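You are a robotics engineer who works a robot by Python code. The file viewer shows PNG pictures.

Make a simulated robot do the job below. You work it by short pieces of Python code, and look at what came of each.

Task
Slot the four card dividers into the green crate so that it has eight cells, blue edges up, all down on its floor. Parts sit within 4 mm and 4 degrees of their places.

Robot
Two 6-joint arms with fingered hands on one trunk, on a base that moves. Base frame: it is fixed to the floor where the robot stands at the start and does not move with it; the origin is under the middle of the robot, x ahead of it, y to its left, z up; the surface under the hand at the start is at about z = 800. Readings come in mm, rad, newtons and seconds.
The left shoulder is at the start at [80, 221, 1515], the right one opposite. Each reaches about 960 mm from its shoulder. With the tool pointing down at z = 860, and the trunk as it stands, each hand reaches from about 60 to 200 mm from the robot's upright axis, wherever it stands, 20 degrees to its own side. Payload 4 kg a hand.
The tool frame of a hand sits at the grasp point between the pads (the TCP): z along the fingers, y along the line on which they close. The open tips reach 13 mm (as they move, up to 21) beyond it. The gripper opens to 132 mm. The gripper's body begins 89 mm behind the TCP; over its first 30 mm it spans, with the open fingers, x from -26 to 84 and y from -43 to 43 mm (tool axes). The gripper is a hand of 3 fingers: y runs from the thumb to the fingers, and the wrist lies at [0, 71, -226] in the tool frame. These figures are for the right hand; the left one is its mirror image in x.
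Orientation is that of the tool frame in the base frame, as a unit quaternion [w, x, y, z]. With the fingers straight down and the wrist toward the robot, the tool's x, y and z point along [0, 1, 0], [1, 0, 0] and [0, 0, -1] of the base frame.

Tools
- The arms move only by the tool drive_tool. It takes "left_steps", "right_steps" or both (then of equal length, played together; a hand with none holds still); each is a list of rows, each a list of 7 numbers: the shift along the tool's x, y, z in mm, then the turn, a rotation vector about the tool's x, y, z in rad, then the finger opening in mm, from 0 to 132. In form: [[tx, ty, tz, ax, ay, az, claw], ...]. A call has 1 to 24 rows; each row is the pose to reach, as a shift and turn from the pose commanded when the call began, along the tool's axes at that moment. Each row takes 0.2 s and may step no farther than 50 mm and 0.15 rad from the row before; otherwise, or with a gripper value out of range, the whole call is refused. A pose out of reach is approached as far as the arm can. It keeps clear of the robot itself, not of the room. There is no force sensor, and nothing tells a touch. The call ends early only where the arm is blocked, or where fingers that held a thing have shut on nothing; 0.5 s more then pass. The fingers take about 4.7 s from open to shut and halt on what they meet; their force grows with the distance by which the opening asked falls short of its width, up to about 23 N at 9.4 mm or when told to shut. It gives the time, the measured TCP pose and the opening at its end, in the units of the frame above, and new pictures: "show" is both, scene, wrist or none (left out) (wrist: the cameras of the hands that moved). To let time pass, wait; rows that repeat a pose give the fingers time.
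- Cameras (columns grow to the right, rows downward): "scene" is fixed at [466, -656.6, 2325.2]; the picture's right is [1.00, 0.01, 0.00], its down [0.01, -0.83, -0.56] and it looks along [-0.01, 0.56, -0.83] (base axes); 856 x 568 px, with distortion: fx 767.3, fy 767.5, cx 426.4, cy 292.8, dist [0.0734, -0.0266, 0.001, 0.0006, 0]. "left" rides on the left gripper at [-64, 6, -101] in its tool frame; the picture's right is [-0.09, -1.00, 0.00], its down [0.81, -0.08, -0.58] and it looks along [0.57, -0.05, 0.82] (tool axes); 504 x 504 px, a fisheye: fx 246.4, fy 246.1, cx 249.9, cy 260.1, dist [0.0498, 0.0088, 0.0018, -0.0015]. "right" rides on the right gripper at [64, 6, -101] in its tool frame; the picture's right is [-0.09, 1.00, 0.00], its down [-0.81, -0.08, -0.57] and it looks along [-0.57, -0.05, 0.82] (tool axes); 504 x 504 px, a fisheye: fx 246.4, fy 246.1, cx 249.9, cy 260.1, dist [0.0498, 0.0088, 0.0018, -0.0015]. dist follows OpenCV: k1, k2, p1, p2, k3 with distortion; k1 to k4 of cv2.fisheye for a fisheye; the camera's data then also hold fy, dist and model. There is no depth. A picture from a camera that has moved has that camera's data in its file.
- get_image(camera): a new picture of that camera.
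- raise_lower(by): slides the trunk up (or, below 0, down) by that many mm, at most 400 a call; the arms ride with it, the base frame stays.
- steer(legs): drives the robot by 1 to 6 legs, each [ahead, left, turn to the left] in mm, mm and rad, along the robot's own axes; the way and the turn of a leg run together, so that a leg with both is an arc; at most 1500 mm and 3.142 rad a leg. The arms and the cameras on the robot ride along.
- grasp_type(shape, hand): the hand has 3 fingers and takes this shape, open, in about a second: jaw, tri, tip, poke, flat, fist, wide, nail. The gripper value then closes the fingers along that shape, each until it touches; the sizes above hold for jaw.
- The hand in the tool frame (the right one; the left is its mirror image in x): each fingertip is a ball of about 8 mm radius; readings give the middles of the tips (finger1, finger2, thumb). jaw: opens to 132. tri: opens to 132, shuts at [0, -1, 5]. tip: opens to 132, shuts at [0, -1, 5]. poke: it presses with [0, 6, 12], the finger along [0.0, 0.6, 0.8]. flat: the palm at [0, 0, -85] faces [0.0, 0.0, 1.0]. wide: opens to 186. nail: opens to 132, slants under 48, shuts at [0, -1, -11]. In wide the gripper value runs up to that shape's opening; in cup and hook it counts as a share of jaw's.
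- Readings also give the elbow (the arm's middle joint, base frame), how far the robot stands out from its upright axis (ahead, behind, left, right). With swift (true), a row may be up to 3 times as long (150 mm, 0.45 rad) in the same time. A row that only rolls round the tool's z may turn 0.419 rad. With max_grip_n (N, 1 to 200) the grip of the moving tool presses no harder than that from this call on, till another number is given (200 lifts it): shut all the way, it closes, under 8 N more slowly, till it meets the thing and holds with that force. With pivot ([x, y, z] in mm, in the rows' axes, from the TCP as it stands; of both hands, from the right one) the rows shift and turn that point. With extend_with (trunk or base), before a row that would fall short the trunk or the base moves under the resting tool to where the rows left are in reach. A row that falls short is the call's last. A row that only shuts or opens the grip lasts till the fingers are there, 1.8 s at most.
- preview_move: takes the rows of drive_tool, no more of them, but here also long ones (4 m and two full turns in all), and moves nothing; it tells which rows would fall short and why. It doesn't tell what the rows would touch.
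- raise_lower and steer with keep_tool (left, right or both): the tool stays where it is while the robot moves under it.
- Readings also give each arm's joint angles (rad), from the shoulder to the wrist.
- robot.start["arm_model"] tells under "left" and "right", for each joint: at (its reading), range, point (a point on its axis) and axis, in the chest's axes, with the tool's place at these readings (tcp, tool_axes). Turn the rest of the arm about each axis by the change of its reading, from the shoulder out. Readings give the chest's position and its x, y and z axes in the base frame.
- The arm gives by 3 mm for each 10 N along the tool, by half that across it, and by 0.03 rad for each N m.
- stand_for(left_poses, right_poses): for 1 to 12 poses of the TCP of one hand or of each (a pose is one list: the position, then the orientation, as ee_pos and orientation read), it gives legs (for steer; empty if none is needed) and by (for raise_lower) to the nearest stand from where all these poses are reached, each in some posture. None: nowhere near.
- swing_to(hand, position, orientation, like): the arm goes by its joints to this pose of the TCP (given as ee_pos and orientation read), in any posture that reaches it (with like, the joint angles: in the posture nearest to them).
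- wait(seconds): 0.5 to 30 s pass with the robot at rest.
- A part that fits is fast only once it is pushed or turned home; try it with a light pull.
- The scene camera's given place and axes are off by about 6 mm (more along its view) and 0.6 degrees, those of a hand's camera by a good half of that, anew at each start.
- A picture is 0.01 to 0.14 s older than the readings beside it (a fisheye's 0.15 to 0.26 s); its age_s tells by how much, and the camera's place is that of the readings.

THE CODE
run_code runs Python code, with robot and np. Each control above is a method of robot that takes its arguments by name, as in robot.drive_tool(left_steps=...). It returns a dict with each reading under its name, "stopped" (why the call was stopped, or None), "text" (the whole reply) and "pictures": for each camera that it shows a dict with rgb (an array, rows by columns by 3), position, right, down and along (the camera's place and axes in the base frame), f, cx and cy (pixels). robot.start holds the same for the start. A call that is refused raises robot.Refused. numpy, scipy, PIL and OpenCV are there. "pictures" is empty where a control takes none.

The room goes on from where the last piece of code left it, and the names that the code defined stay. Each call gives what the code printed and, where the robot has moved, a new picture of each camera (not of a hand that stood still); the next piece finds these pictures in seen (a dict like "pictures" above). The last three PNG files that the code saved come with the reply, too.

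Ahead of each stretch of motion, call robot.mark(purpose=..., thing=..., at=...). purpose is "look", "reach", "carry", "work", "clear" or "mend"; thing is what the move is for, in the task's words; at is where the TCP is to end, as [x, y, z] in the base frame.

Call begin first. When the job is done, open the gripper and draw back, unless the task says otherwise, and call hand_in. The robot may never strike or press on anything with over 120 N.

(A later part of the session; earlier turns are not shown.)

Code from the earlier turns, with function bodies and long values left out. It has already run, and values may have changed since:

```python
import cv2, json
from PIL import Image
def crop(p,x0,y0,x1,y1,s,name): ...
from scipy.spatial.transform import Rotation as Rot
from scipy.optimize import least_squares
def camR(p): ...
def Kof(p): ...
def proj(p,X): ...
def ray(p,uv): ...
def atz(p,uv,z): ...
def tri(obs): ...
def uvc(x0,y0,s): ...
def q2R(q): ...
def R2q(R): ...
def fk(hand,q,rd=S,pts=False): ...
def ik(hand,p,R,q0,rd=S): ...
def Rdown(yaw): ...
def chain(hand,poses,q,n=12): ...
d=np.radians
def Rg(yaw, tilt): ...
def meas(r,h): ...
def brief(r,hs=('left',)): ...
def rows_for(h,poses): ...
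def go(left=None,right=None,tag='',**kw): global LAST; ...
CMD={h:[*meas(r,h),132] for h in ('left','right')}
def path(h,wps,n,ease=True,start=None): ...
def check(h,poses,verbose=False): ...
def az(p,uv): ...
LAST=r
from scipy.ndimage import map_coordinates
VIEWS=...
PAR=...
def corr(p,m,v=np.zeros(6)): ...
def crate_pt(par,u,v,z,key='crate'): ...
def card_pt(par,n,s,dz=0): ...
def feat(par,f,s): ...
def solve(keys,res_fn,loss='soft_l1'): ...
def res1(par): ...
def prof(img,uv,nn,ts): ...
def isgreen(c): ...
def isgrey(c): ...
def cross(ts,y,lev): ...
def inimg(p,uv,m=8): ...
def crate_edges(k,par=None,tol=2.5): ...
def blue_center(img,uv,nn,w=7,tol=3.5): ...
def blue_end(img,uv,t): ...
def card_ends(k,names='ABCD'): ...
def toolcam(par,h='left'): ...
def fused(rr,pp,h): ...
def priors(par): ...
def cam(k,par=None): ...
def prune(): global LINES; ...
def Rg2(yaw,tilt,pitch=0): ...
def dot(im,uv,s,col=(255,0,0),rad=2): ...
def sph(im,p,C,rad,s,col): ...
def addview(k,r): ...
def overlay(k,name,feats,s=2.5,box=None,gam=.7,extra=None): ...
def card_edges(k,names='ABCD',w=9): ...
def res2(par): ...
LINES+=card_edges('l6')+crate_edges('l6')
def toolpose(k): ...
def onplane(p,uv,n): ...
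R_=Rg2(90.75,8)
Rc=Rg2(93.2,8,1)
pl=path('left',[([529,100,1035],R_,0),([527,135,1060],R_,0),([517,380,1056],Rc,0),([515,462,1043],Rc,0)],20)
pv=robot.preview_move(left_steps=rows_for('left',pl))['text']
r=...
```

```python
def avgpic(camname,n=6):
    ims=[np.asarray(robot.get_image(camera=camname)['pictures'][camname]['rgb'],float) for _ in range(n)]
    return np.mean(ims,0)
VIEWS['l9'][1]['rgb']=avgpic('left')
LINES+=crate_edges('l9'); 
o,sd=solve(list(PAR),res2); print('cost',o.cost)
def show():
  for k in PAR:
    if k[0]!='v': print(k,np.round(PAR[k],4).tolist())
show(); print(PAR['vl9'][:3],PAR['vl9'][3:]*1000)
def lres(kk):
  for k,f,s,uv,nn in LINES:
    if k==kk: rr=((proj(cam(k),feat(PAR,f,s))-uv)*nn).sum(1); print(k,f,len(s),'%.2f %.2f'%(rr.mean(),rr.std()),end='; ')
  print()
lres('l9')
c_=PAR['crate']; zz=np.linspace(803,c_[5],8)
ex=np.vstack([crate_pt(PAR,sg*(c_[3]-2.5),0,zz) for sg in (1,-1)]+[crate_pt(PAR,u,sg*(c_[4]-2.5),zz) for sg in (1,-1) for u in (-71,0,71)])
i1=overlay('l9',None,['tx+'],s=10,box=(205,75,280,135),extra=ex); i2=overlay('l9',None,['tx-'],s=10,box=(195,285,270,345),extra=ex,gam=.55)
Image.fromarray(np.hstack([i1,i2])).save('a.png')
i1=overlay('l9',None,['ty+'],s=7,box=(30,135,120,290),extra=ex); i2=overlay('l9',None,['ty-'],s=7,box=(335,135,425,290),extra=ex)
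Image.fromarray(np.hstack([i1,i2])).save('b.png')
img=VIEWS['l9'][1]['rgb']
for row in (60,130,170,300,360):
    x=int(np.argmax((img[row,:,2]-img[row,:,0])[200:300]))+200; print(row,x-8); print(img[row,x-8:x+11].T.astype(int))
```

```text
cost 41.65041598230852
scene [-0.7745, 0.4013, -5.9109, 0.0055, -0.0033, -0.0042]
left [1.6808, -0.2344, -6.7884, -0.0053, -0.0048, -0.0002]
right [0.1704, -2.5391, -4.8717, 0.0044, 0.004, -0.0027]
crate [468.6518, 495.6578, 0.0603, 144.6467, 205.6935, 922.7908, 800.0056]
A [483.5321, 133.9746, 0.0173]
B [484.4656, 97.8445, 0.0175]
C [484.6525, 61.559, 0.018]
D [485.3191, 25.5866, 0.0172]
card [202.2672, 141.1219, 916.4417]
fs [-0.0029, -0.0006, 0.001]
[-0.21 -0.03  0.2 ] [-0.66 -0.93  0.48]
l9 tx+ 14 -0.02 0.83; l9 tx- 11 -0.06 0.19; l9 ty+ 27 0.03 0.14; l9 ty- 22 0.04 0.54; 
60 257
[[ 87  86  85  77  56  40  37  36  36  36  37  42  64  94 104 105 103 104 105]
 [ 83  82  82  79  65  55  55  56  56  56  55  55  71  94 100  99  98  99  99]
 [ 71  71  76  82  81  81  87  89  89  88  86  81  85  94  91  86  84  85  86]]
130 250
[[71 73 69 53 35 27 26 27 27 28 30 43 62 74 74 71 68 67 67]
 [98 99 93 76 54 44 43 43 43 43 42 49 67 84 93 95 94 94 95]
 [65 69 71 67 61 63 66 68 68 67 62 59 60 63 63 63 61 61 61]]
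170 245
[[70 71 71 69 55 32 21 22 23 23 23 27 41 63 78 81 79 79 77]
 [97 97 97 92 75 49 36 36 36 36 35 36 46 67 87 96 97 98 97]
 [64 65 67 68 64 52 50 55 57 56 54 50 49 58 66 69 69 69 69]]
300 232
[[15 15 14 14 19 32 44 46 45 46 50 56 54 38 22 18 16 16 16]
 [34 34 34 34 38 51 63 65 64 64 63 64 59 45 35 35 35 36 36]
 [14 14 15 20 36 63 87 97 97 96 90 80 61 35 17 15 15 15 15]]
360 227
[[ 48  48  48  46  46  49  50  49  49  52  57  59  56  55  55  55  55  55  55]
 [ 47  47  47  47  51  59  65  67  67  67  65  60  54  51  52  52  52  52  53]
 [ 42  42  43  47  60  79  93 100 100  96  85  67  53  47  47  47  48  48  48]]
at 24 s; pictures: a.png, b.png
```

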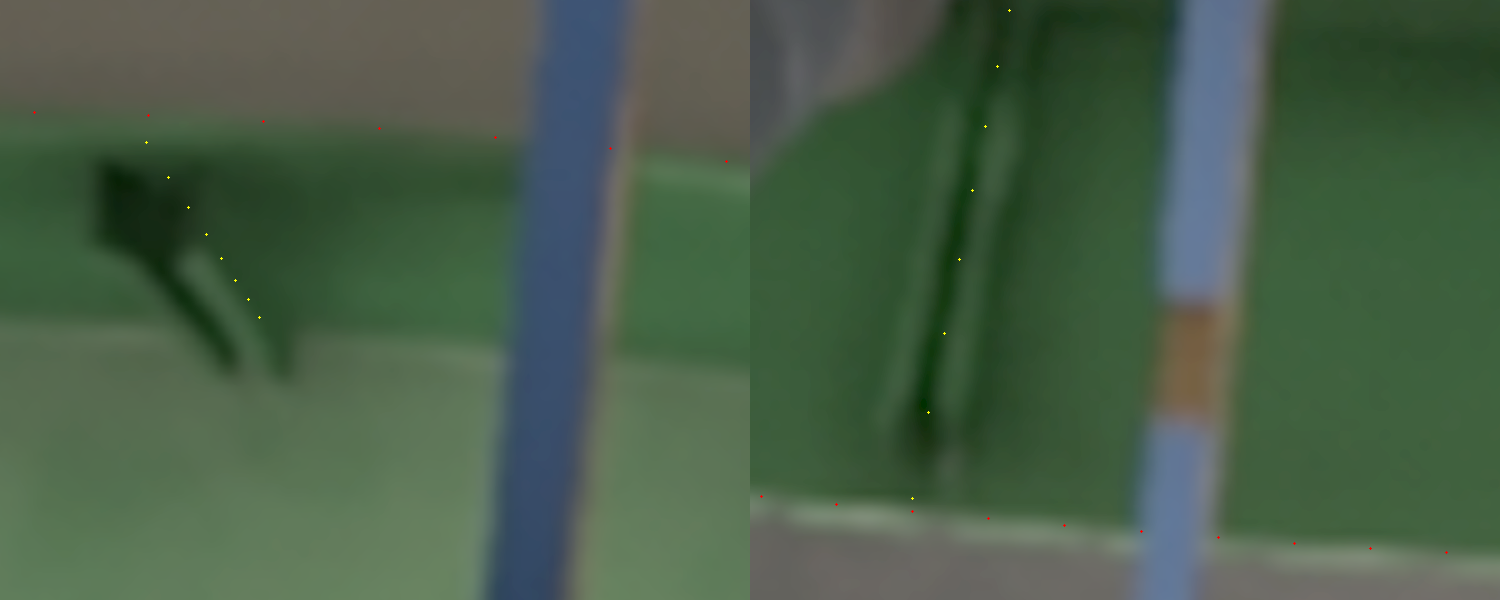

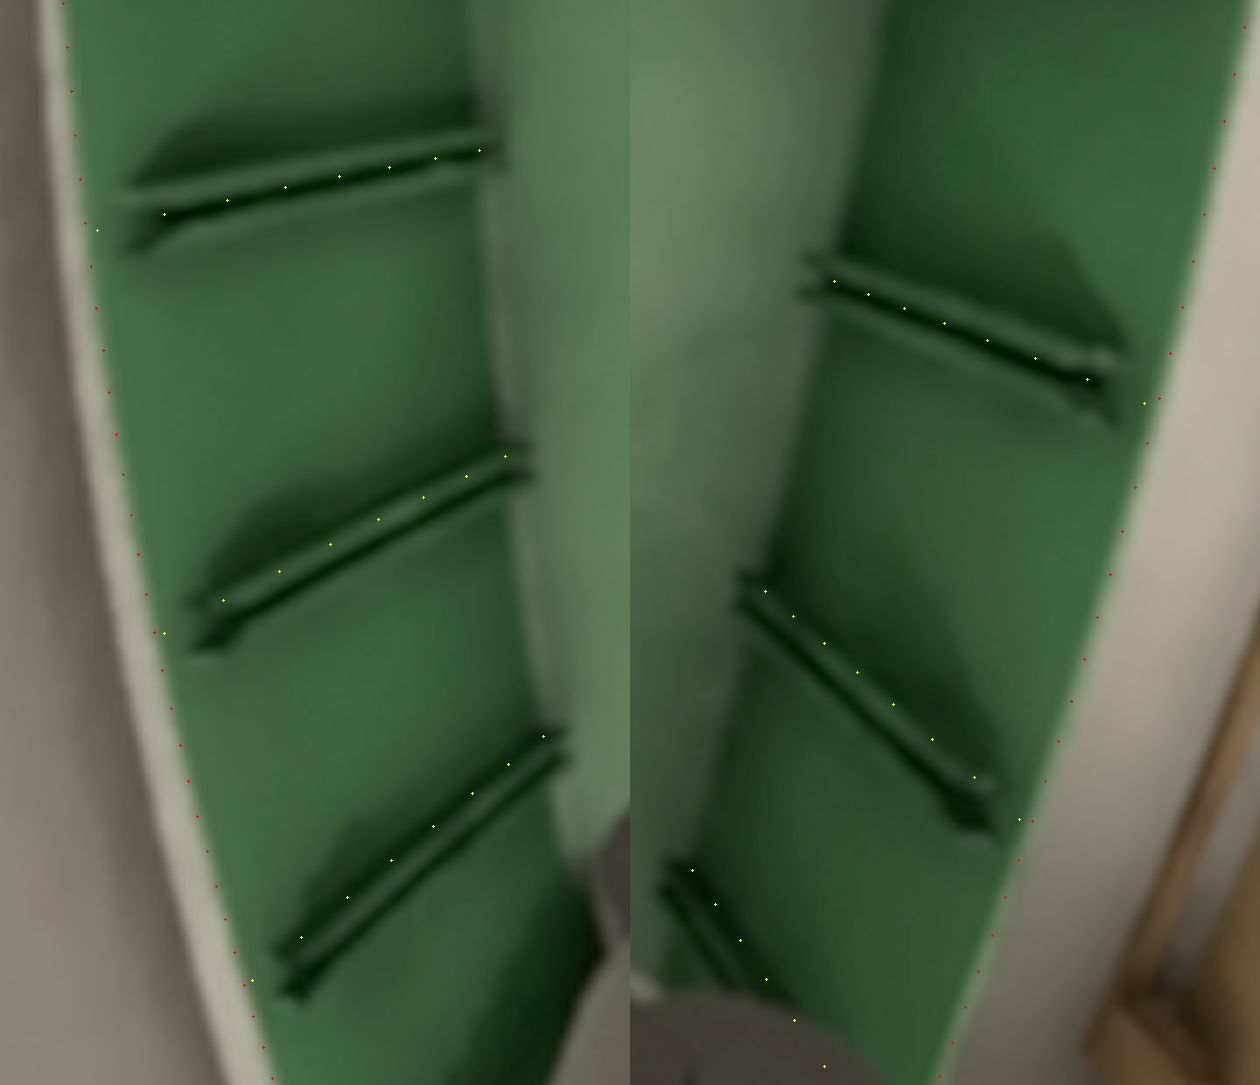

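```python
def unwrap(k,wall,u0,depth=7.5,half=14,wt=2.8,z0=798,z1=928,res=.125,zres=.25,p=None):
    p=p or cam(k); c_=PAR['crate']; t=np.arange(-half,half+1e-6,res); z=np.arange(z1,z0,-zres); T,Z=np.meshgrid(t,z); sg=1 if wall[1]=='+' else -1
    X=crate_pt(PAR,sg*(c_[3]-wt-depth),u0+T,Z) if wall[0]=='x' else crate_pt(PAR,u0+T,sg*(c_[4]-wt-depth),Z)
    uv=proj(p,X.reshape(-1,3)).reshape(*T.shape,2).astype(np.float32)
    im=cv2.remap(np.asarray(p['rgb'],np.float32),uv[...,0],uv[...,1],cv2.INTER_CUBIC)
    return im,t,z
def mosaic(items,name):
    out=[]
    for k,w,u in items:
        im,t,z=unwrap(k,w,u); g=im[...,1]; lo,hi=np.percentile(g[60:480],[1,99.5]); im=np.clip((im-lo*.7)/(hi-lo*.7)*230,0,255).astype(np.uint8).copy()
        for tt in (-3,3): im[::12,np.argmin(abs(t-tt))]=(255,0,0)
        for zz in range(800,930,10): im[np.argmin(abs(z-zz)),:8]=(255,255,0)
        cv2.putText(im,'%s %s %d'%(k,w,u),(10,14),0,.5,(255,255,0)); im[:,-2:]=255; out.append(im)
    n=(len(out)+1)//2
    if len(out)%2: out.append(out[0]*0)
    Image.fromarray(np.vstack([np.hstack(out[:n]),np.hstack(out[n:])])).save(name)
mosaic([('l9','y+',-71),('l9','y+',0),('l9','y+',71),('l9','x+',0),('l9','x-',0),('l2','y+',0),('l9','y-',-71),('l9','y-',0),('l9','y-',71),('s5','y+',-71),('s5','y+',0),('s5','y+',71)],'a.png')
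```

```text
at 24 s; pictures: a.png
```

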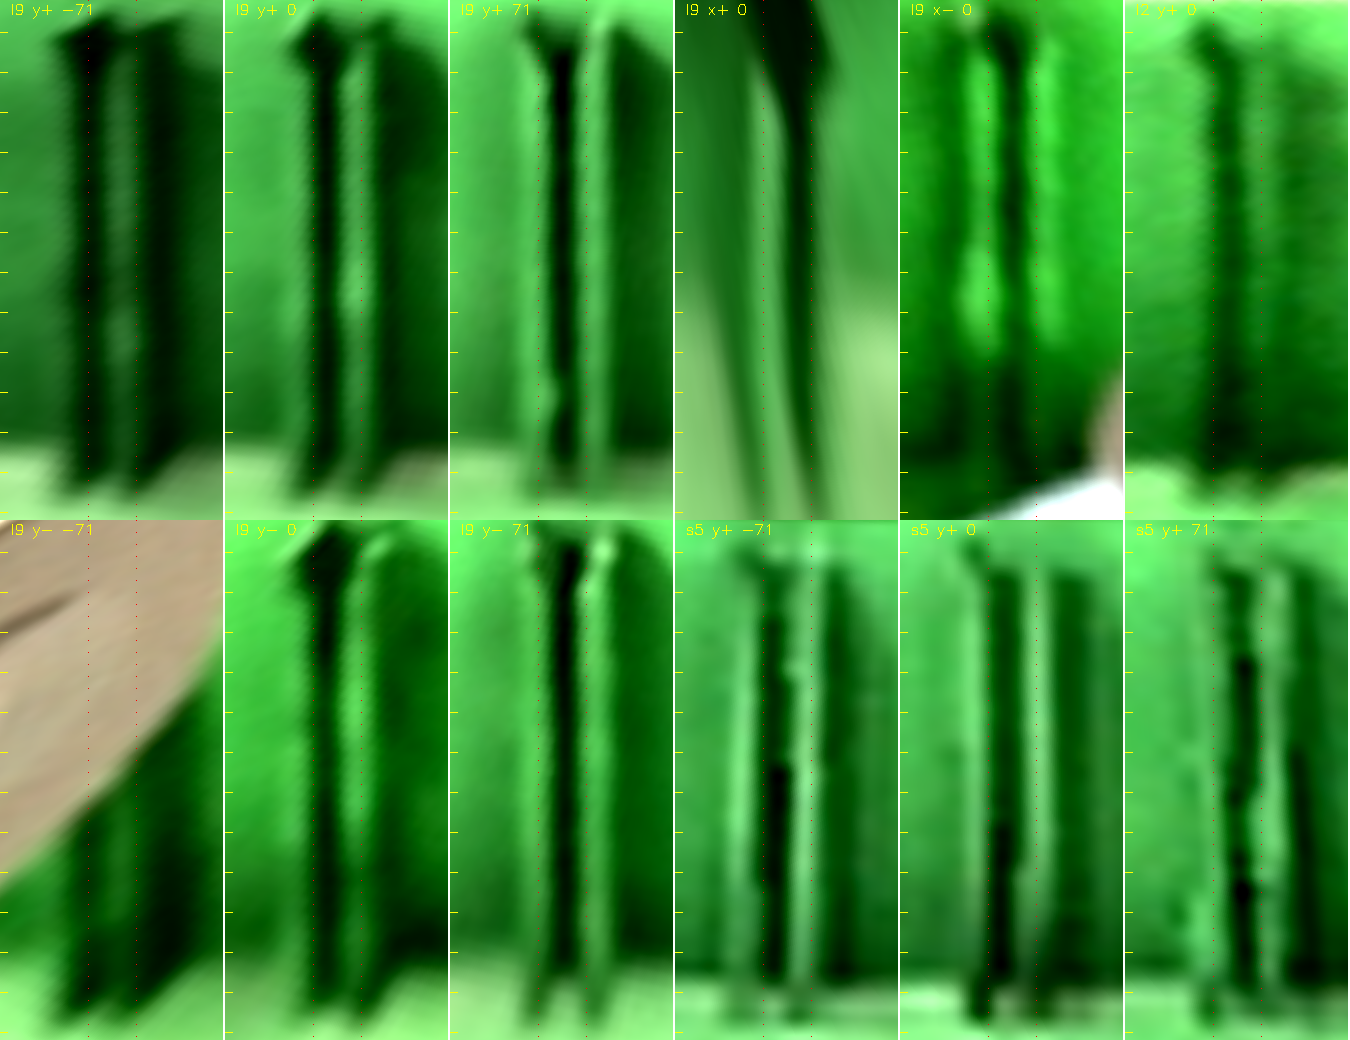

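```python
PAR['rib']=np.array([72.,195.4,134.3])  # spacing, |v| of the rib fronts on y walls, |u| on x walls
_feat0=feat
def feat(par,f,s):
    if f[0]!='g': return _feat0(par,f,s)
    sg=1 if f[2]=='+' else -1; rb=par['rib']
    if f[1]=='y': return crate_pt(par,int(f[3:])*rb[0],sg*rb[1],s)
    return crate_pt(par,sg*rb[2],0,s)
def addrib(k,w,i,t):
    c_=PAR['crate']; sg=1 if w[1]=='+' else -1; z=np.array([830.,865,900])
    X=crate_pt(PAR,sg*(c_[3]-10.3),t,z) if w[0]=='x' else crate_pt(PAR,71*i+t,sg*(c_[4]-10.3),z)
    uv=proj(cam(k),X); u2=proj(cam(k),X+[0,0,1]); tt=u2-uv; tt/=np.linalg.norm(tt,axis=1)[:,None]
    return (k,'g'+w+str(i),z,uv,np.c_[-tt[:,1],tt[:,0]])
new=[addrib(*x) for x in [('l9','y+',-1,-3),('l9','y+',0,-1.5),('l9','y+',1,.1),('l9','y-',-1,-3),('l9','y-',0,-1.5),('l9','y-',1,.4),('l9','x-',0,.15),('l9','x+',0,1.2),('s5','y+',-1,-1.7),('s5','y+',0,-1.1),('s5','y+',1,.5),('l2','y+',0,-1.2)]]
prune(); LINES=[l for l in LINES if not(l[1]=='tx-' and l[0][0]=='l')]+new
o,sd=solve(list(PAR),res2); print('cost',o.cost); show(); print(PAR['vl9'][:3],PAR['vl9'][3:]*1000); lres('l9'); lres('s5')
def trace(k,r0=10,r1=412,x0=None):
    """centre, edges and blueness of the held card's top edge in each picture row"""
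    img=np.asarray(VIEWS[k][1]['rgb'],float); B=img[...,2]-img[...,0]; tcm=toolcam(PAR)
    g=proj(tcm,np.c_[np.linspace(-200,300,200),np.zeros(200)+.4,np.zeros(200)-5]); out=[]
    for row in range(r0,r1):
        xc=np.interp(row,g[:,1],g[:,0]); xs=np.arange(int(xc)-10,int(xc)+12); y=B[row,xs]; i=y.argmax()
        if y[i]<18 or i<2 or i>len(xs)-3: out.append((row,np.nan,np.nan,B[row,int(round(xc))])); continue
        a_=cross(xs[:i+1].astype(float),y[:i+1],(y[i]+y[:i].min())/2); b_=cross(xs[i:].astype(float),y[i:],(y[i]+y[i:].min())/2)
        out.append((row,a_[-1],b_[0],y[i]))
    return np.array(out)
def gaps(k):
    T=trace(k); ok=~np.isnan(T[:,1]); co=np.polyfit(T[ok,0],(T[ok,1]+T[ok,2])/2,3); img=np.asarray(VIEWS[k][1]['rgb'],float); B=img[...,2]-img[...,0]
    rows=np.arange(5,414.); y=sum(map_coordinates(B,[rows,np.polyval(co,rows)+o_],order=1) for o_ in(-1,0,1))/3; out=[]
    for t in cross(rows,y,10):
        i=int(round(t-5)); 
        if 3<=i<len(y)-3: out.append(cross(rows[i-3:i+4],y[i-3:i+4],(y[i-3]+y[i+3])/2)[0])
    return np.array([(np.polyval(co,t),t) for t in out])
for k in ('l5','l6','l7','l8','l9'):
    G=gaps(k); print(k,G[:,1])
    if k<'l8': print('   ',np.array([atz(cam(k),u,PAR['card'][2]+2.5)[0] for u in G])-PAR['B'][0])
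```

```text
cost 25.59820644436074
scene [-1.7122, 0.3862, -5.526, 0.0054, -0.0026, -0.0043]
left [1.7615, 0.0282, -6.8494, -0.0039, -0.0046, -0.0004]
right [0.2162, -2.5664, -4.6456, 0.0045, 0.0042, -0.0028]
crate [468.4766, 495.4596, 0.0612, 144.2152, 205.9689, 922.3683, 800.1149]
A [483.5477, 133.8718, 0.0176]
B [484.4413, 97.746, 0.0176]
C [484.6945, 61.4633, 0.0179]
D [485.3762, 25.4736, 0.0175]
card [202.3274, 141.1869, 916.208]
fs [-0.0031, 0.0001, 0.0009]
rib [72.0056, 193.7113, 133.8171]
[-0.07 -0.02 -0.08] [-0.19 -0.76  0.84]
l9 ty+ 27 0.01 0.14; l9 gy+-1 3 0.03 0.02; l9 gy+0 3 0.07 0.03; l9 gy+1 3 0.01 0.03; l9 gy--1 3 0.08 0.02; l9 gy-0 3 -0.03 0.03; l9 gy-1 3 0.04 0.03; l9 gx-0 3 -0.11 0.01; l9 gx+0 3 -0.02 0.03; 
s5 tx- 18 0.06 0.07; s5 ty+ 31 -0.01 0.08; s5 by- 12 -0.07 0.12; s5 gy+-1 3 -0.03 0.01; s5 gy+0 3 0.16 0.01; s5 gy+1 3 -0.04 0.01; 
l5 [123.71 138.76 152.65 235.8  250.13 326.6  337.79 396.43]
    [  89.9    77.89   67.11    5.36   -5.34  -67.37  -77.63 -140.75]
l6 [ 55.48 176.42 195.5  291.02 303.02 362.56 370.04 406.53]
    [ 141.31   77.65   67.16    5.     -4.81  -67.17  -77.38 -140.57]
l7 [ 39.04 185.38 207.9  314.06 326.57 384.73 391.67]
    [140.14  75.27  64.67   2.01  -7.93 -69.96 -79.98]
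l8 [ 38.57 186.21 208.53 314.54 327.09 385.14 391.83]
l9 [ 38.83 186.43 208.54 314.36 326.97 384.89 391.33]
at 24 s; pictures: none, as the robot has not moved
```

```python
HC=112.; TH=3.0
def cardframe(x): # pose in the tool frame: axes u (toward the camera side), n, w (down)
    return x[:3],Rot.from_rotvec([0,x[4],0]).as_matrix()@Rot.from_rotvec([0,0,x[5]]).as_matrix()@Rot.from_rotvec([x[3],0,0]).as_matrix()
def tcam():
    q=toolcam(PAR); s=1+PAR['fs'][1]; q['f']*=s; q['fy']*=s; return q
def fit_card(k,x0,us=None,G=None,sliver=None,pri=(50,50,50,1,1,1)):
    T=trace(k); ok=~np.isnan(T[:,1]); ok=ok&np.roll(ok,3)&np.roll(ok,-3); T=T[ok][::4]; tcm=tcam()
    def curve(o_,R,y,w,rows):
        g=proj(tcm,o_+np.c_[np.linspace(-220,220,120),np.zeros(120)+y,np.zeros(120)+w]@R.T); return np.interp(rows,g[:,1],g[:,0])
    def f(x):
        o_,R=cardframe(x); out=[(curve(o_,R,0,0.5,T[:,0])-(T[:,1]+T[:,2])/2)/.6,(x-x0)/np.array(pri)]
        if us is not None: out.append((proj(tcm,o_+np.outer(-np.array(us),R[:,0]))[:,1]-G[:,1])/.4)
        if sliver is not None:
            rows=np.array([s[0] for s in sliver]); sv=np.array([s[1] for s in sliver]); y=-TH/2*np.sign(sv[0])
            out.append((curve(o_,R,y,HC,rows)-curve(o_,R,y,2,rows)-sv)/.3)
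        return np.concatenate(out)
    o_=least_squares(f,x0,loss='soft_l1',x_scale='jac'); print('card in tool',o_.x[:3],'deg',np.degrees(o_.x[3:]),'cost %.1f'%o_.cost); return o_.x
def crateframe():
    c_=PAR['crate']; return np.array([c_[0],c_[1],0]),Rot.from_rotvec([0,0,c_[2]]).as_matrix()
def report(k,x,L):
    pt,Rt=toolpose(k); o_,R=cardframe(x); oc,Rcr=crateframe()
    for n,v in [('top cam end',[-L,0,0]),('top mid',[0,0,0]),('top other',[L,0,0]),('bot cam end',[-L,0,HC]),('bot mid',[0,0,HC]),('bot other',[L,0,HC])]:
        print('  ',n,Rcr.T@(pt+Rt@(o_+R@v)-oc))
    print('   true-cmd',pt-CMD['left'][0],np.degrees(Rot.from_matrix(Rt@CMD['left'][1].T).as_rotvec()))
def target(k,x,u,v,zbot,yaw,lean=0):
    """command that puts the card's bottom middle at crate (u,v,zbot), upright"""
    oc,Rcr=crateframe(); o_,R=cardframe(x); Rw=Rcr@Rdown(d(yaw))@Rot.from_rotvec([d(lean),0,0]).as_matrix(); ow=oc+Rcr@[u,v,zbot]-Rw@[0,0,HC]
    Rt=Rw@R.T; pt=ow-Rt@o_; p0,R0=toolpose(k); pc,Rc_=CMDAT[k]
    return pt-(p0-pc),Rot.from_matrix(Rc_@R0.T@Rt).as_matrix()
CMDAT={'l9':CMD['left'][:2]}
UB=[141,77.5,67.2,5.1,-5.1,-67.2,-77.5]
xB=fit_card('l9',np.array([44,0,-10,0.05,d(8),0]),UB,gaps('l9'),[(130,1.5),(170,1.5),(300,1.3)])
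report('l9',xB,141)
pT,RT=target('l9',xB,0,0,928,90); print(pT,np.degrees(Rot.from_matrix(CMD['left'][1].T@RT).as_rotvec())); check('left',path('left',[(pT,RT,0)],5),True)
pt,Rt=toolpose('l9'); o_,R=cardframe(xB); VIEWS['s9']=('scene',LAST['pictures']['scene']); PAR['vs9']=np.zeros(6)
def outline(k,x,L):
    pt,Rt=toolpose(k); o_,R=cardframe(x); u=np.linspace(-L,L,21); w=np.linspace(0,HC,6)
    V=np.vstack([np.c_[u,0*u,0*u],np.c_[u,0*u,0*u+HC],np.c_[0*w+L,0*w,w],np.c_[0*w-L,0*w,w]]); return pt+(o_+V@R.T)@Rt.T
_=overlay('s9','a.png',['tx+','tx-','ty+','ty-'],s=8,box=(365,150,520,310),extra=outline('l9',xB,141))
```

```text
card in tool [ 43.24   2.01 -11.96] deg [3.31 7.08 0.43] cost 4.6
   top cam end [ 139.97  -35.92 1052.14]
   top mid [  -1.    -34.39 1049.85]
   top other [-141.98  -32.85 1047.55]
   bot cam end [141.74 -40.42 940.25]
   bot mid [  0.77 -38.89 937.95]
   bot other [-140.21  -37.35  935.66]
   true-cmd [-0.9  -0.25  1.01] [ 0.02 -0.02 -0.01]
[ 513.77  497.12 1032.37] [-2.36  0.94 -0.3 ]
[ 514.86  466.05 1041.77] [ 0.66  0.35  0.    1.4   0.68 -1.98  1.12] 0.0
[ 514.54  475.06 1039.05] [ 0.67  0.36  0.    1.37  0.66 -1.97  1.11] 0.0
[ 514.23  484.07 1036.32] [ 0.68  0.37  0.    1.35  0.65 -1.96  1.09] 0.0
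[ 513.91  493.07 1033.6 ] [ 0.68  0.39  0.    1.32  0.63 -1.96  1.07] 0.0
[ 513.77  497.12 1032.37] [ 0.69  0.39  0.    1.31  0.62 -1.95  1.07] 0.0
left min [ 0.66  0.35  0.    1.31  0.62 -1.98  1.07] max [ 0.69  0.39  0.    1.4   0.68 -1.95  1.12] step 9.4 0.011
at 24 s; pictures: a.png
```

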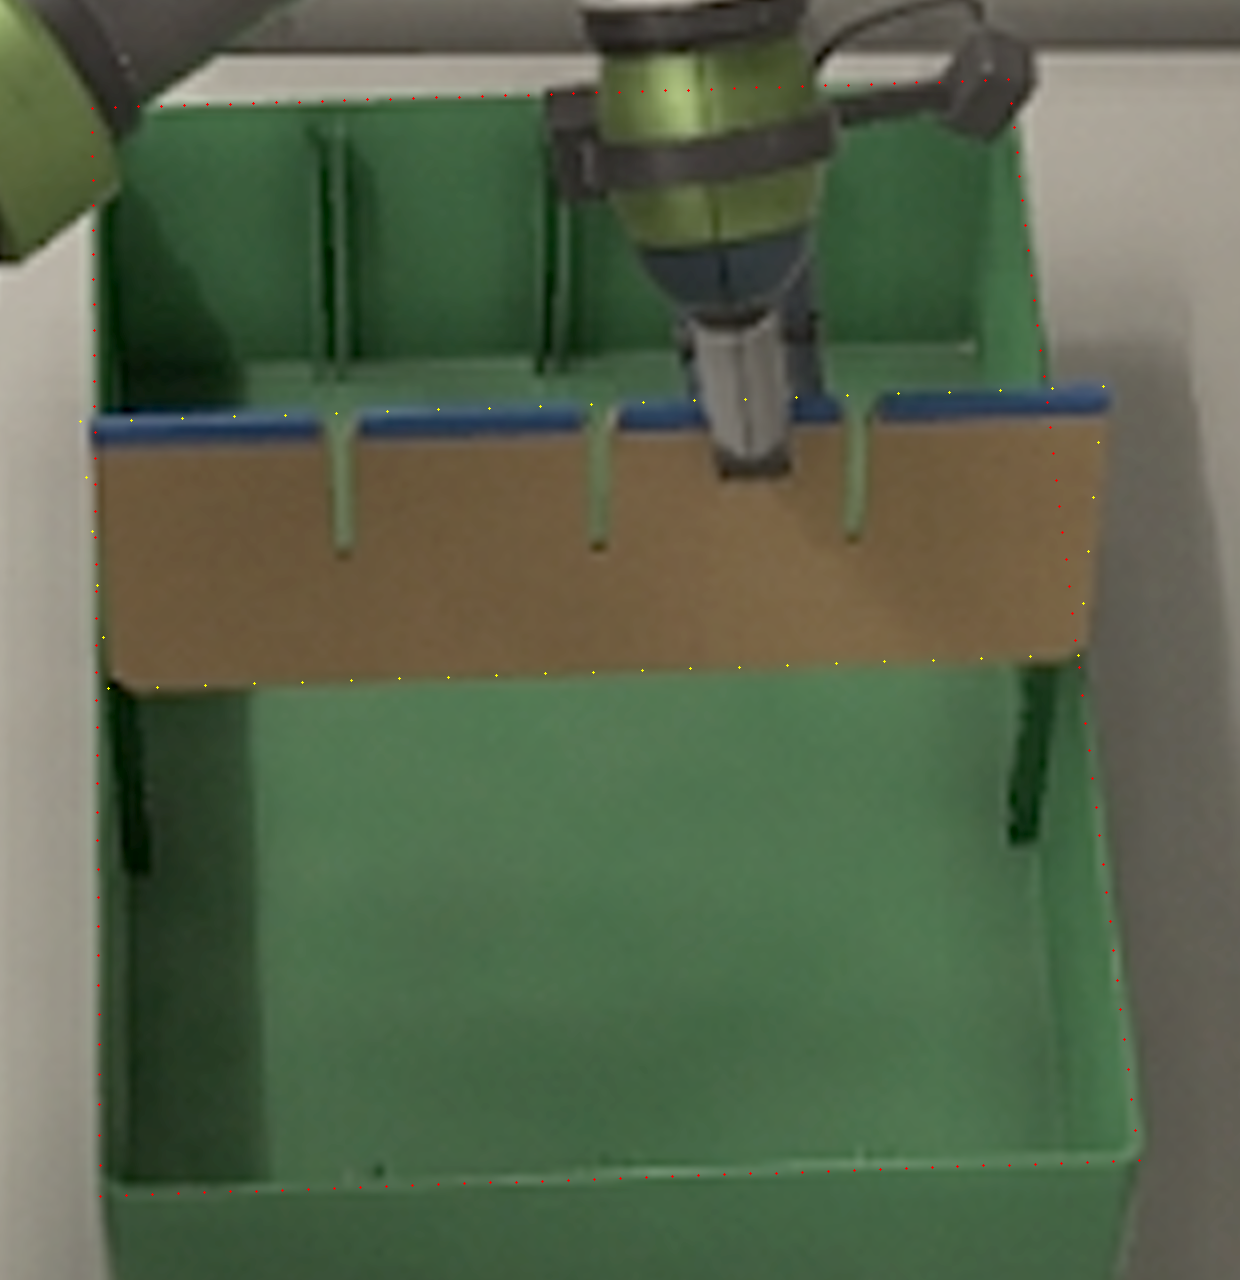

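```python
xB[4]+=d(.15)
pT,RT=target('l9',xB,-0.9,0,926,90)
pl=path('left',[(pT+[0,-4,7],RT,0),(pT,RT,0)],6); check('left',pl)
def snap(k,r):
    addview(k,r); VIEWS[k][1]['rgb']=avgpic('left',4); CMDAT[k]=CMD['left'][:2]; VIEWS['s'+k[1:]]=('scene',r['pictures']['scene']); PAR['vs'+k[1:]]=np.zeros(6)
r=go(left=pl,tag='hoverB'); snap('l10',r)
xB=fit_card('l10',xB,UB,gaps('l10'),[(130,1.5),(170,1.5),(300,1.3)]); report('l10',xB,141)
zz=np.linspace(804,917,10); ex=np.vstack([crate_pt(PAR,sg*PAR['rib'][2],t,zz) for sg in (1,-1) for t in(-3.5,3.5)]+[outline('l10',xB,141)[21:42]])
i1=overlay('l10',None,['tx+'],s=10,box=(225,70,300,140),extra=ex); i2=overlay('l10',None,['tx-'],s=10,box=(205,285,280,355),extra=ex,gam=.55)
Image.fromarray(np.hstack([i1,i2])).save('a.png')
_=overlay('s10','b.png',['tx+','tx-','ty+','ty-'],s=8,box=(365,150,520,310),extra=outline('l10',xB,141))
mosaic([('l10','y+',-72),('l10','y+',0),('l10','y+',72),('l10','x-',0),('l10','y-',-72),('l10','y-',0),('l10','y-',72),('l10','x+',0)],'c.png')
img=VIEWS['l10'][1]['rgb']
for row in (130,170,300):
    x=int(np.argmax((img[row,:,2]-img[row,:,0])[200:300]))+200; print(row,x-8); print(img[row,x-8:x+11].T.astype(int))
```

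```text
left min [ 0.66  0.35  0.    1.31  0.62 -1.98  1.06] max [ 0.69  0.39  0.    1.4   0.68 -1.95  1.12] step 8.8 0.012
t 25.3 stopped None chest [3.7, 1.8, 1584.2]
left [ 511.2  495.3 1031.9] err [-1.69 -1.76  1.41] rot err deg [ 0.15 -0.21 -0.17] open 0.5 q [0.695, 0.37, 0.0, 1.347, 0.627, -1.962, 1.063]
card in tool [ 43.2    2.03 -11.98] deg [3.3  7.07 0.43] cost 4.7
   top cam end [ 139.21   -1.35 1039.31]
   top mid [  -1.78   -0.8  1038.25]
   top other [-142.78   -0.25 1037.19]
   bot cam end [140.06  -1.24 927.31]
   bot mid [ -0.94  -0.68 926.25]
   bot other [-141.93   -0.13  925.2 ]
   true-cmd [-1.73 -1.28  1.44] [ 0.09 -0.28 -0.23]
130 249
[[ 67  68  71  68  51  32  24  23  24  23  25  27  40  59  71  73  70  68  67]
 [ 98  99 101  96  75  52  41  40  40  39  39  38  46  63  80  90  93  94  94]
 [ 62  63  68  71  65  57  58  61  63  62  62  57  55  57  59  61  61  61  61]]
170 245
[[ 74  72  71  66  53  31  20  22  22  22  23  28  45  64  70  67  64  63  63]
 [100  98  96  90  74  48  35  35  35  35  35  35  47  67  80  85  87  88  89]
 [ 67  66  66  66  62  51  49  54  55  55  54  49  51  55  56  56  56  57  57]]
300 232
[[14 14 13 12 17 32 45 47 45 47 49 52 48 35 21 13 12 11 11]
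 [35 35 33 31 35 51 64 66 64 65 64 61 54 42 32 28 28 28 28]
 [13 14 15 19 34 64 89 97 97 96 90 78 57 34 17 10 10 11 11]]
at 25 s; pictures: scene, left, a.png, b.png, c.png
```

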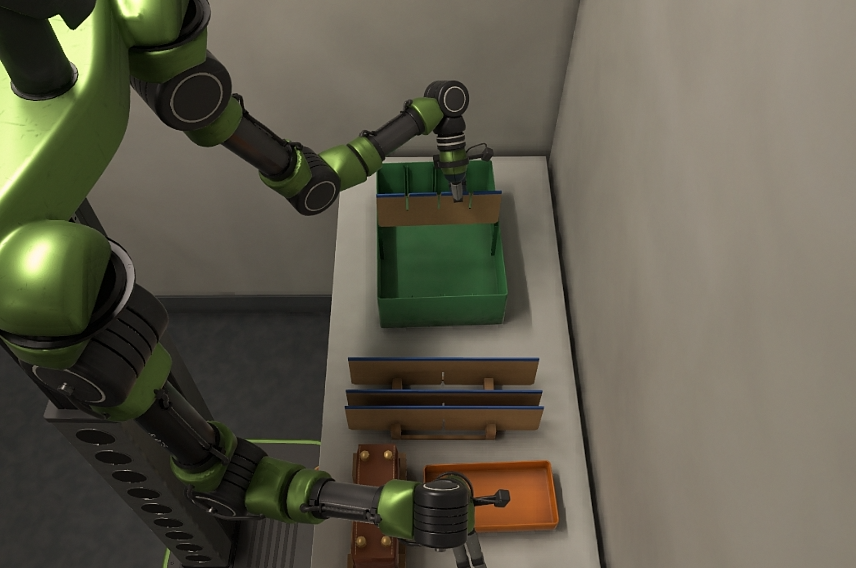

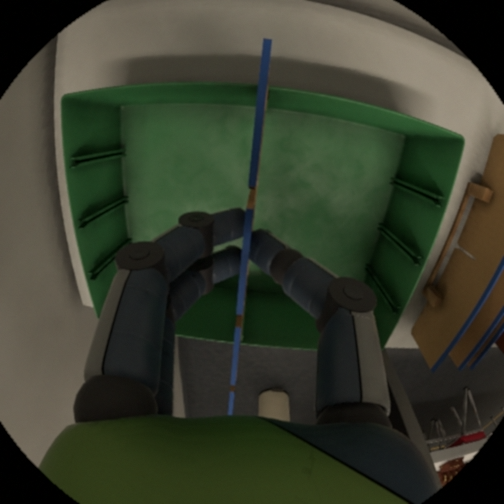

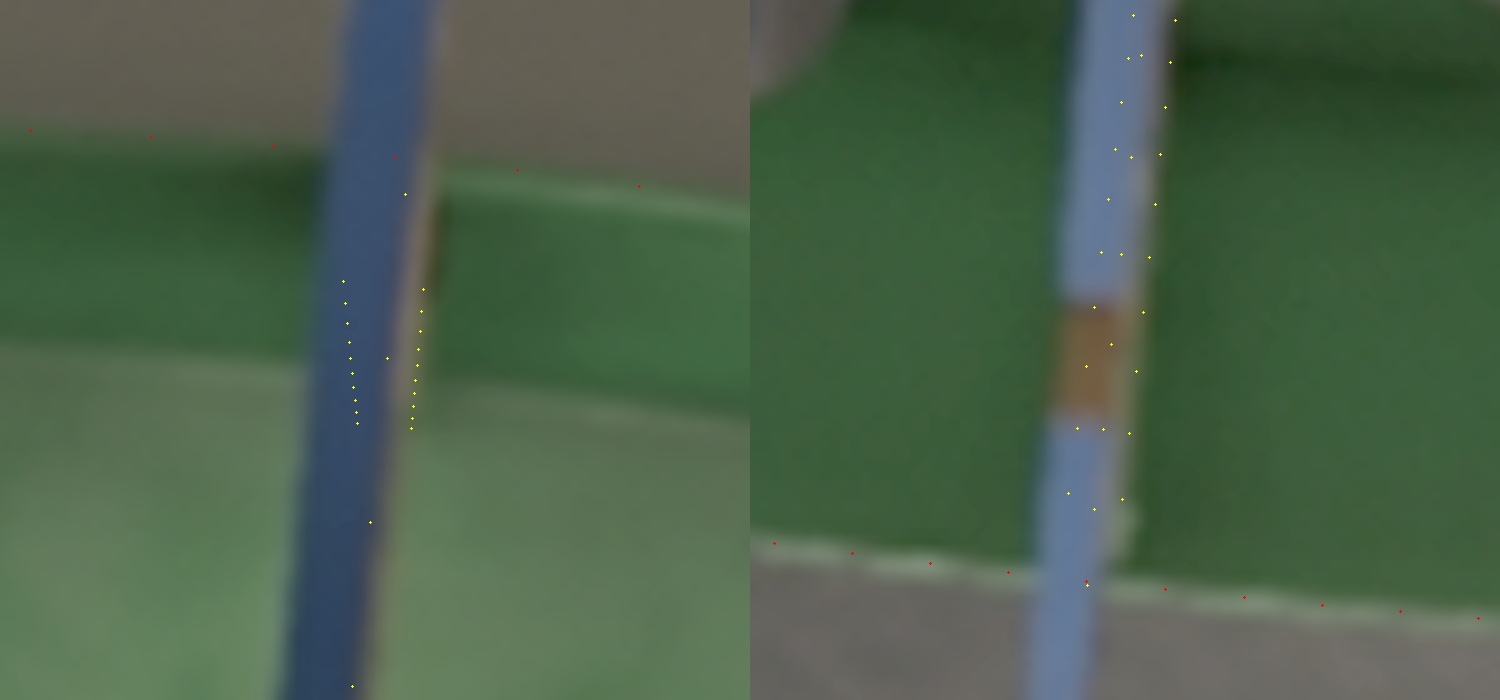

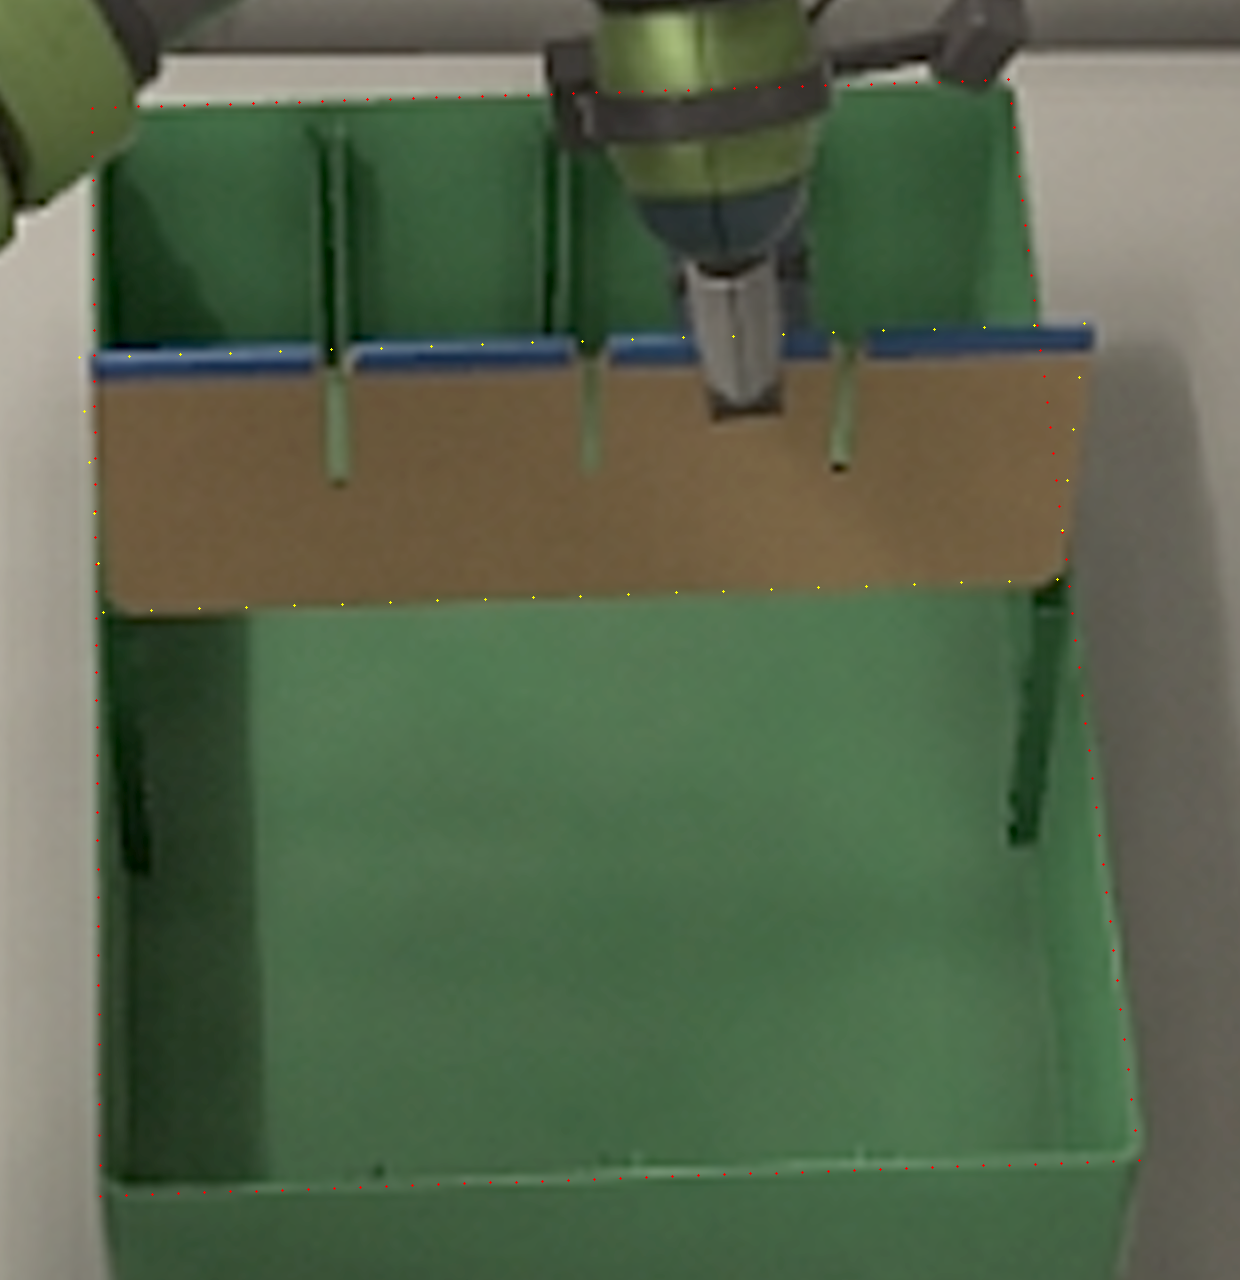

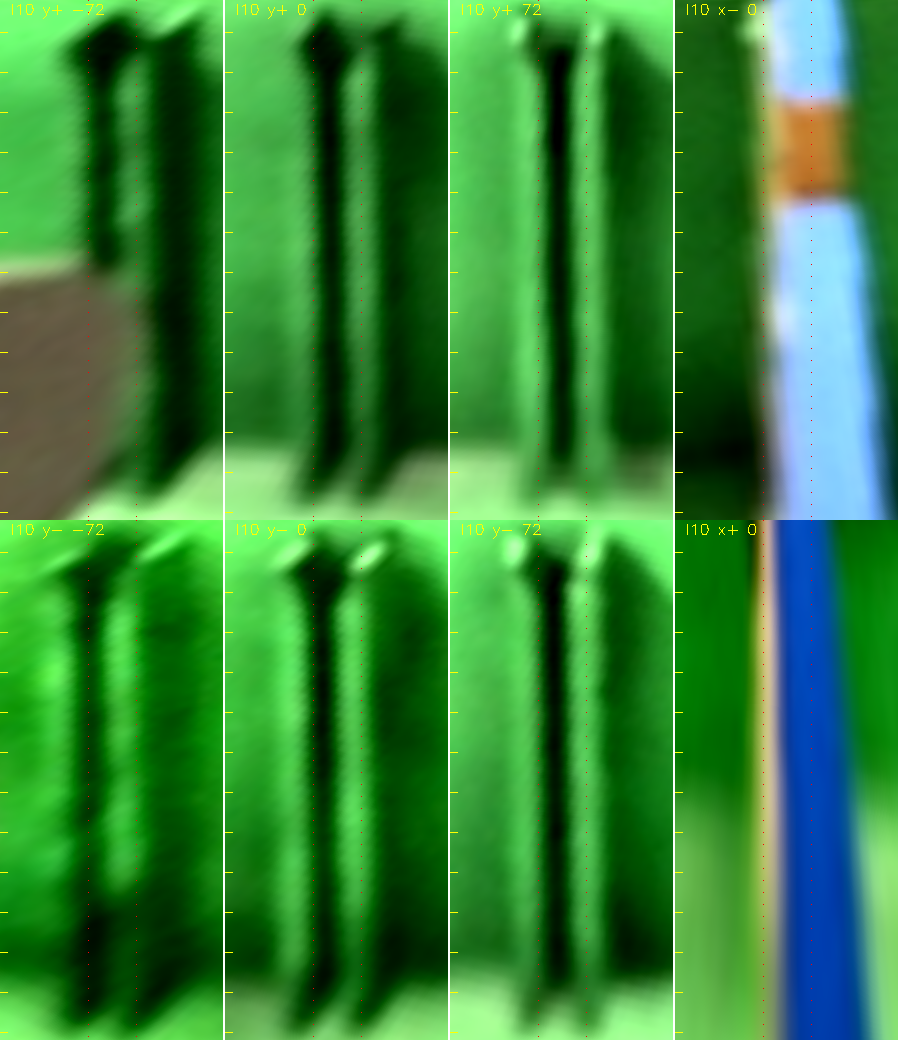

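```python
pT,RT=target('l10',xB,-1.2,0.4,926,90); RT=Rot.from_rotvec([0,-d(.2),0]).as_matrix()@RT; print(pT-CMD['left'][0])
pl=[(pT+[0,0,-dz],RT,0) for dz in (2,6,11,16,22,29,36,40)]
r=go(left=pl,tag='inB'); snap('l11',r)
print(gaps('l11')[:,1])
xB2=fit_card('l11',xB,UB,gaps('l11'),[(130,1.5),(170,1.5),(300,1.3)]); report('l11',xB2,141)
_=overlay('l11','a.png',['tx+','tx-','ty+','ty-'])
_=overlay('s11','b.png',['tx+','tx-','ty+','ty-'],s=6,box=(365,150,520,310),extra=outline('l11',xB2,141))
```

```text
[ 0.45  1.4  -0.58]
t 27.4 stopped None chest [3.7, 1.7, 1584.2]
left [510.4 496.5 991. ] err [-2.94 -1.96  1.1 ] rot err deg [ 0.2   0.01 -0.04] open 0.4 q [0.693, 0.38, 0.0, 1.216, 0.6, -1.864, 1.002]
[ 38.68 186.28 208.62 314.35 326.77 384.24 390.89]
card in tool [ 43.23   2.23 -11.83] deg [3.44 6.9  0.69] cost 3.9
   top cam end [138.9    0.12 997.84]
   top mid [ -2.1    0.28 998.01]
   top other [-143.1     0.45  998.19]
   bot cam end [138.76   0.07 885.84]
   bot mid [ -2.24   0.23 886.01]
   bot other [-143.24    0.4   886.19]
   true-cmd [-2.62 -1.49  1.42] [ 0.18  0.14 -0.02]
at 27 s; pictures: scene, left, a.png, b.png
```

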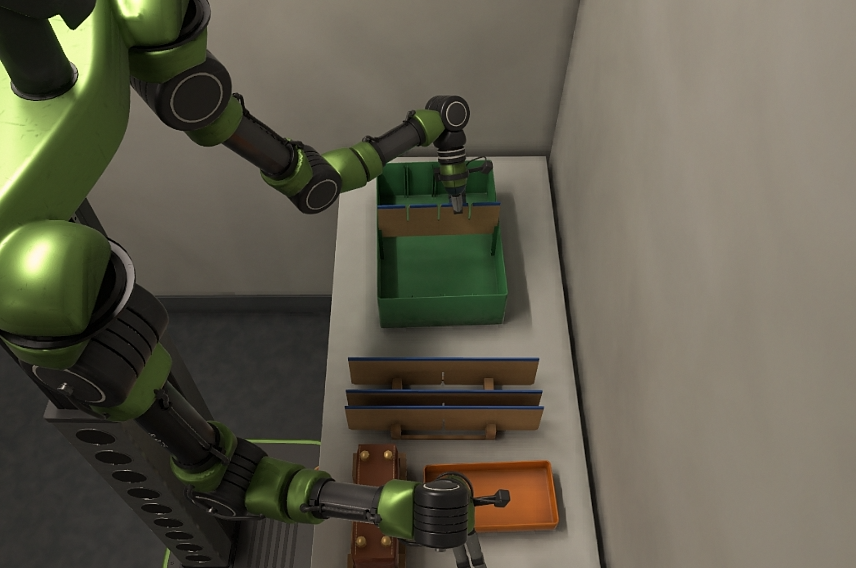

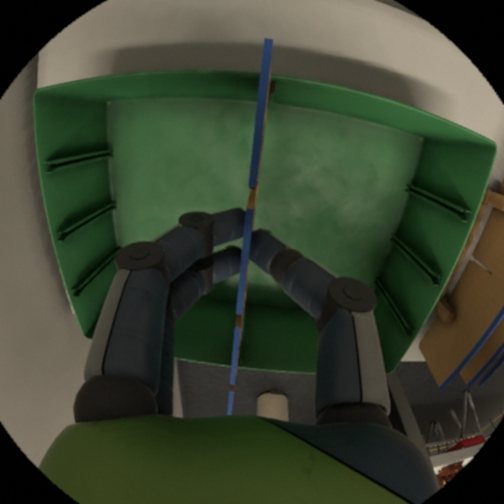

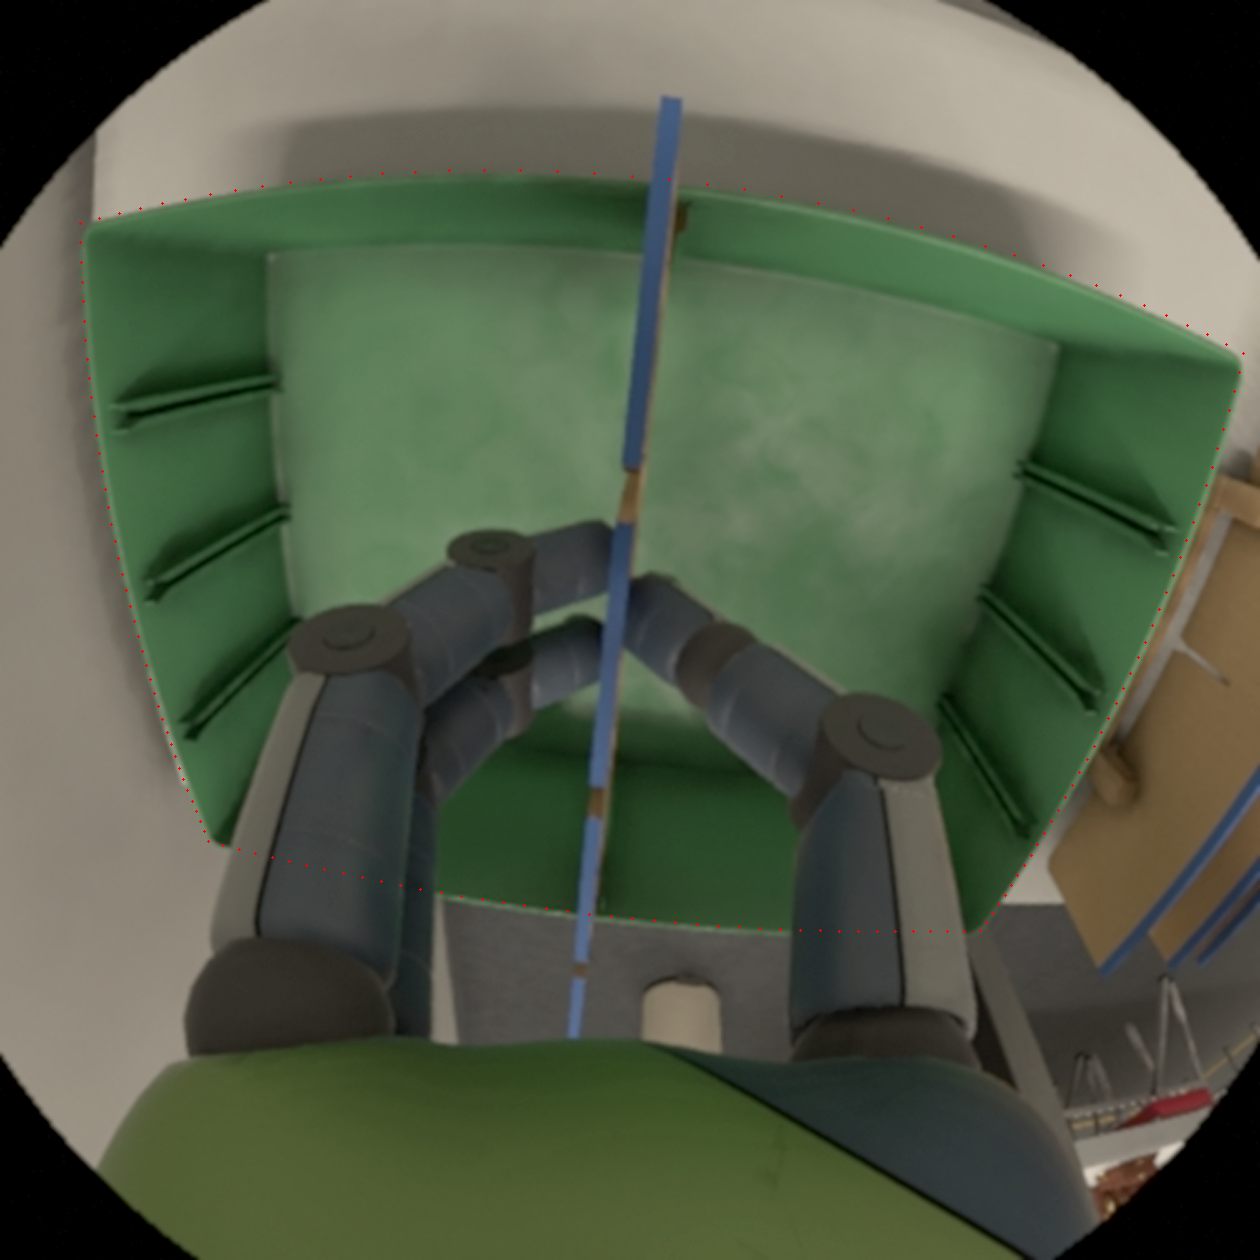

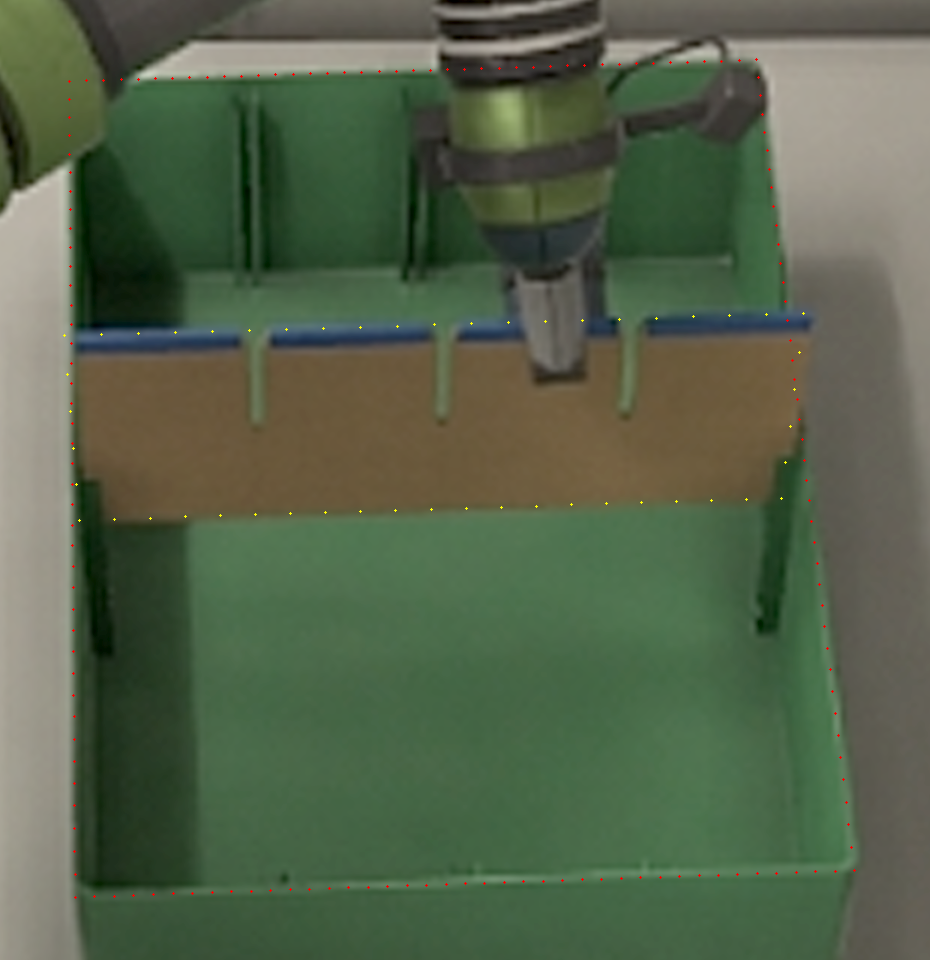

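```python
p_=CMD['left'][0]
pl=[(p_+[0.3*dz/83,0,-dz],RT,0) for dz in (6,17,30,43,56,67,75,80,83.5)]
r=go(left=pl,tag='downB'); snap('l12',r)
print(gaps('l12')[:,1],r['left_fingertips'])
xB3=fit_card('l12',xB,UB,gaps('l12'),[(130,1.5),(170,1.5),(300,1.3)]); report('l12',xB3,141)
_=overlay('l12','a.png',['tx+','tx-','ty+','ty-'])
_=overlay('s12','b.png',['tx+','tx-','ty+','ty-'],s=6,box=(365,150,520,310),extra=outline('l12',xB3,141))
```

```text
t 29.5 stopped None chest [3.6, 1.8, 1584.3]
left [513.3 497.5 908.9] err [-0.35 -0.96  2.5 ] rot err deg [ 0.2   0.01 -0.04] open 0.4 q [0.693, 0.45, 0.0, 0.855, 0.572, -1.62, 0.84]
[ 37.82 186.31 208.78 314.26 326.74 383.96 390.34] [[-12.2, 6.8, 5.2], [12.1, 6.7, 4.3], [0.2, -6.8, 2.4]]
card in tool [ 43.14   2.19 -11.87] deg [3.53 6.59 0.74] cost 4.0
   top cam end [140.84   0.11 916.01]
   top mid [ -0.16   0.49 915.27]
   top other [-141.16    0.88  914.53]
   bot cam end [141.43   0.08 804.01]
   bot mid [  0.43   0.46 803.27]
   bot other [-140.57    0.85  802.53]
   true-cmd [-1.08 -1.13  2.17] [ 0.28  0.09 -0.04]
at 30 s; pictures: scene, left, a.png, b.png
```

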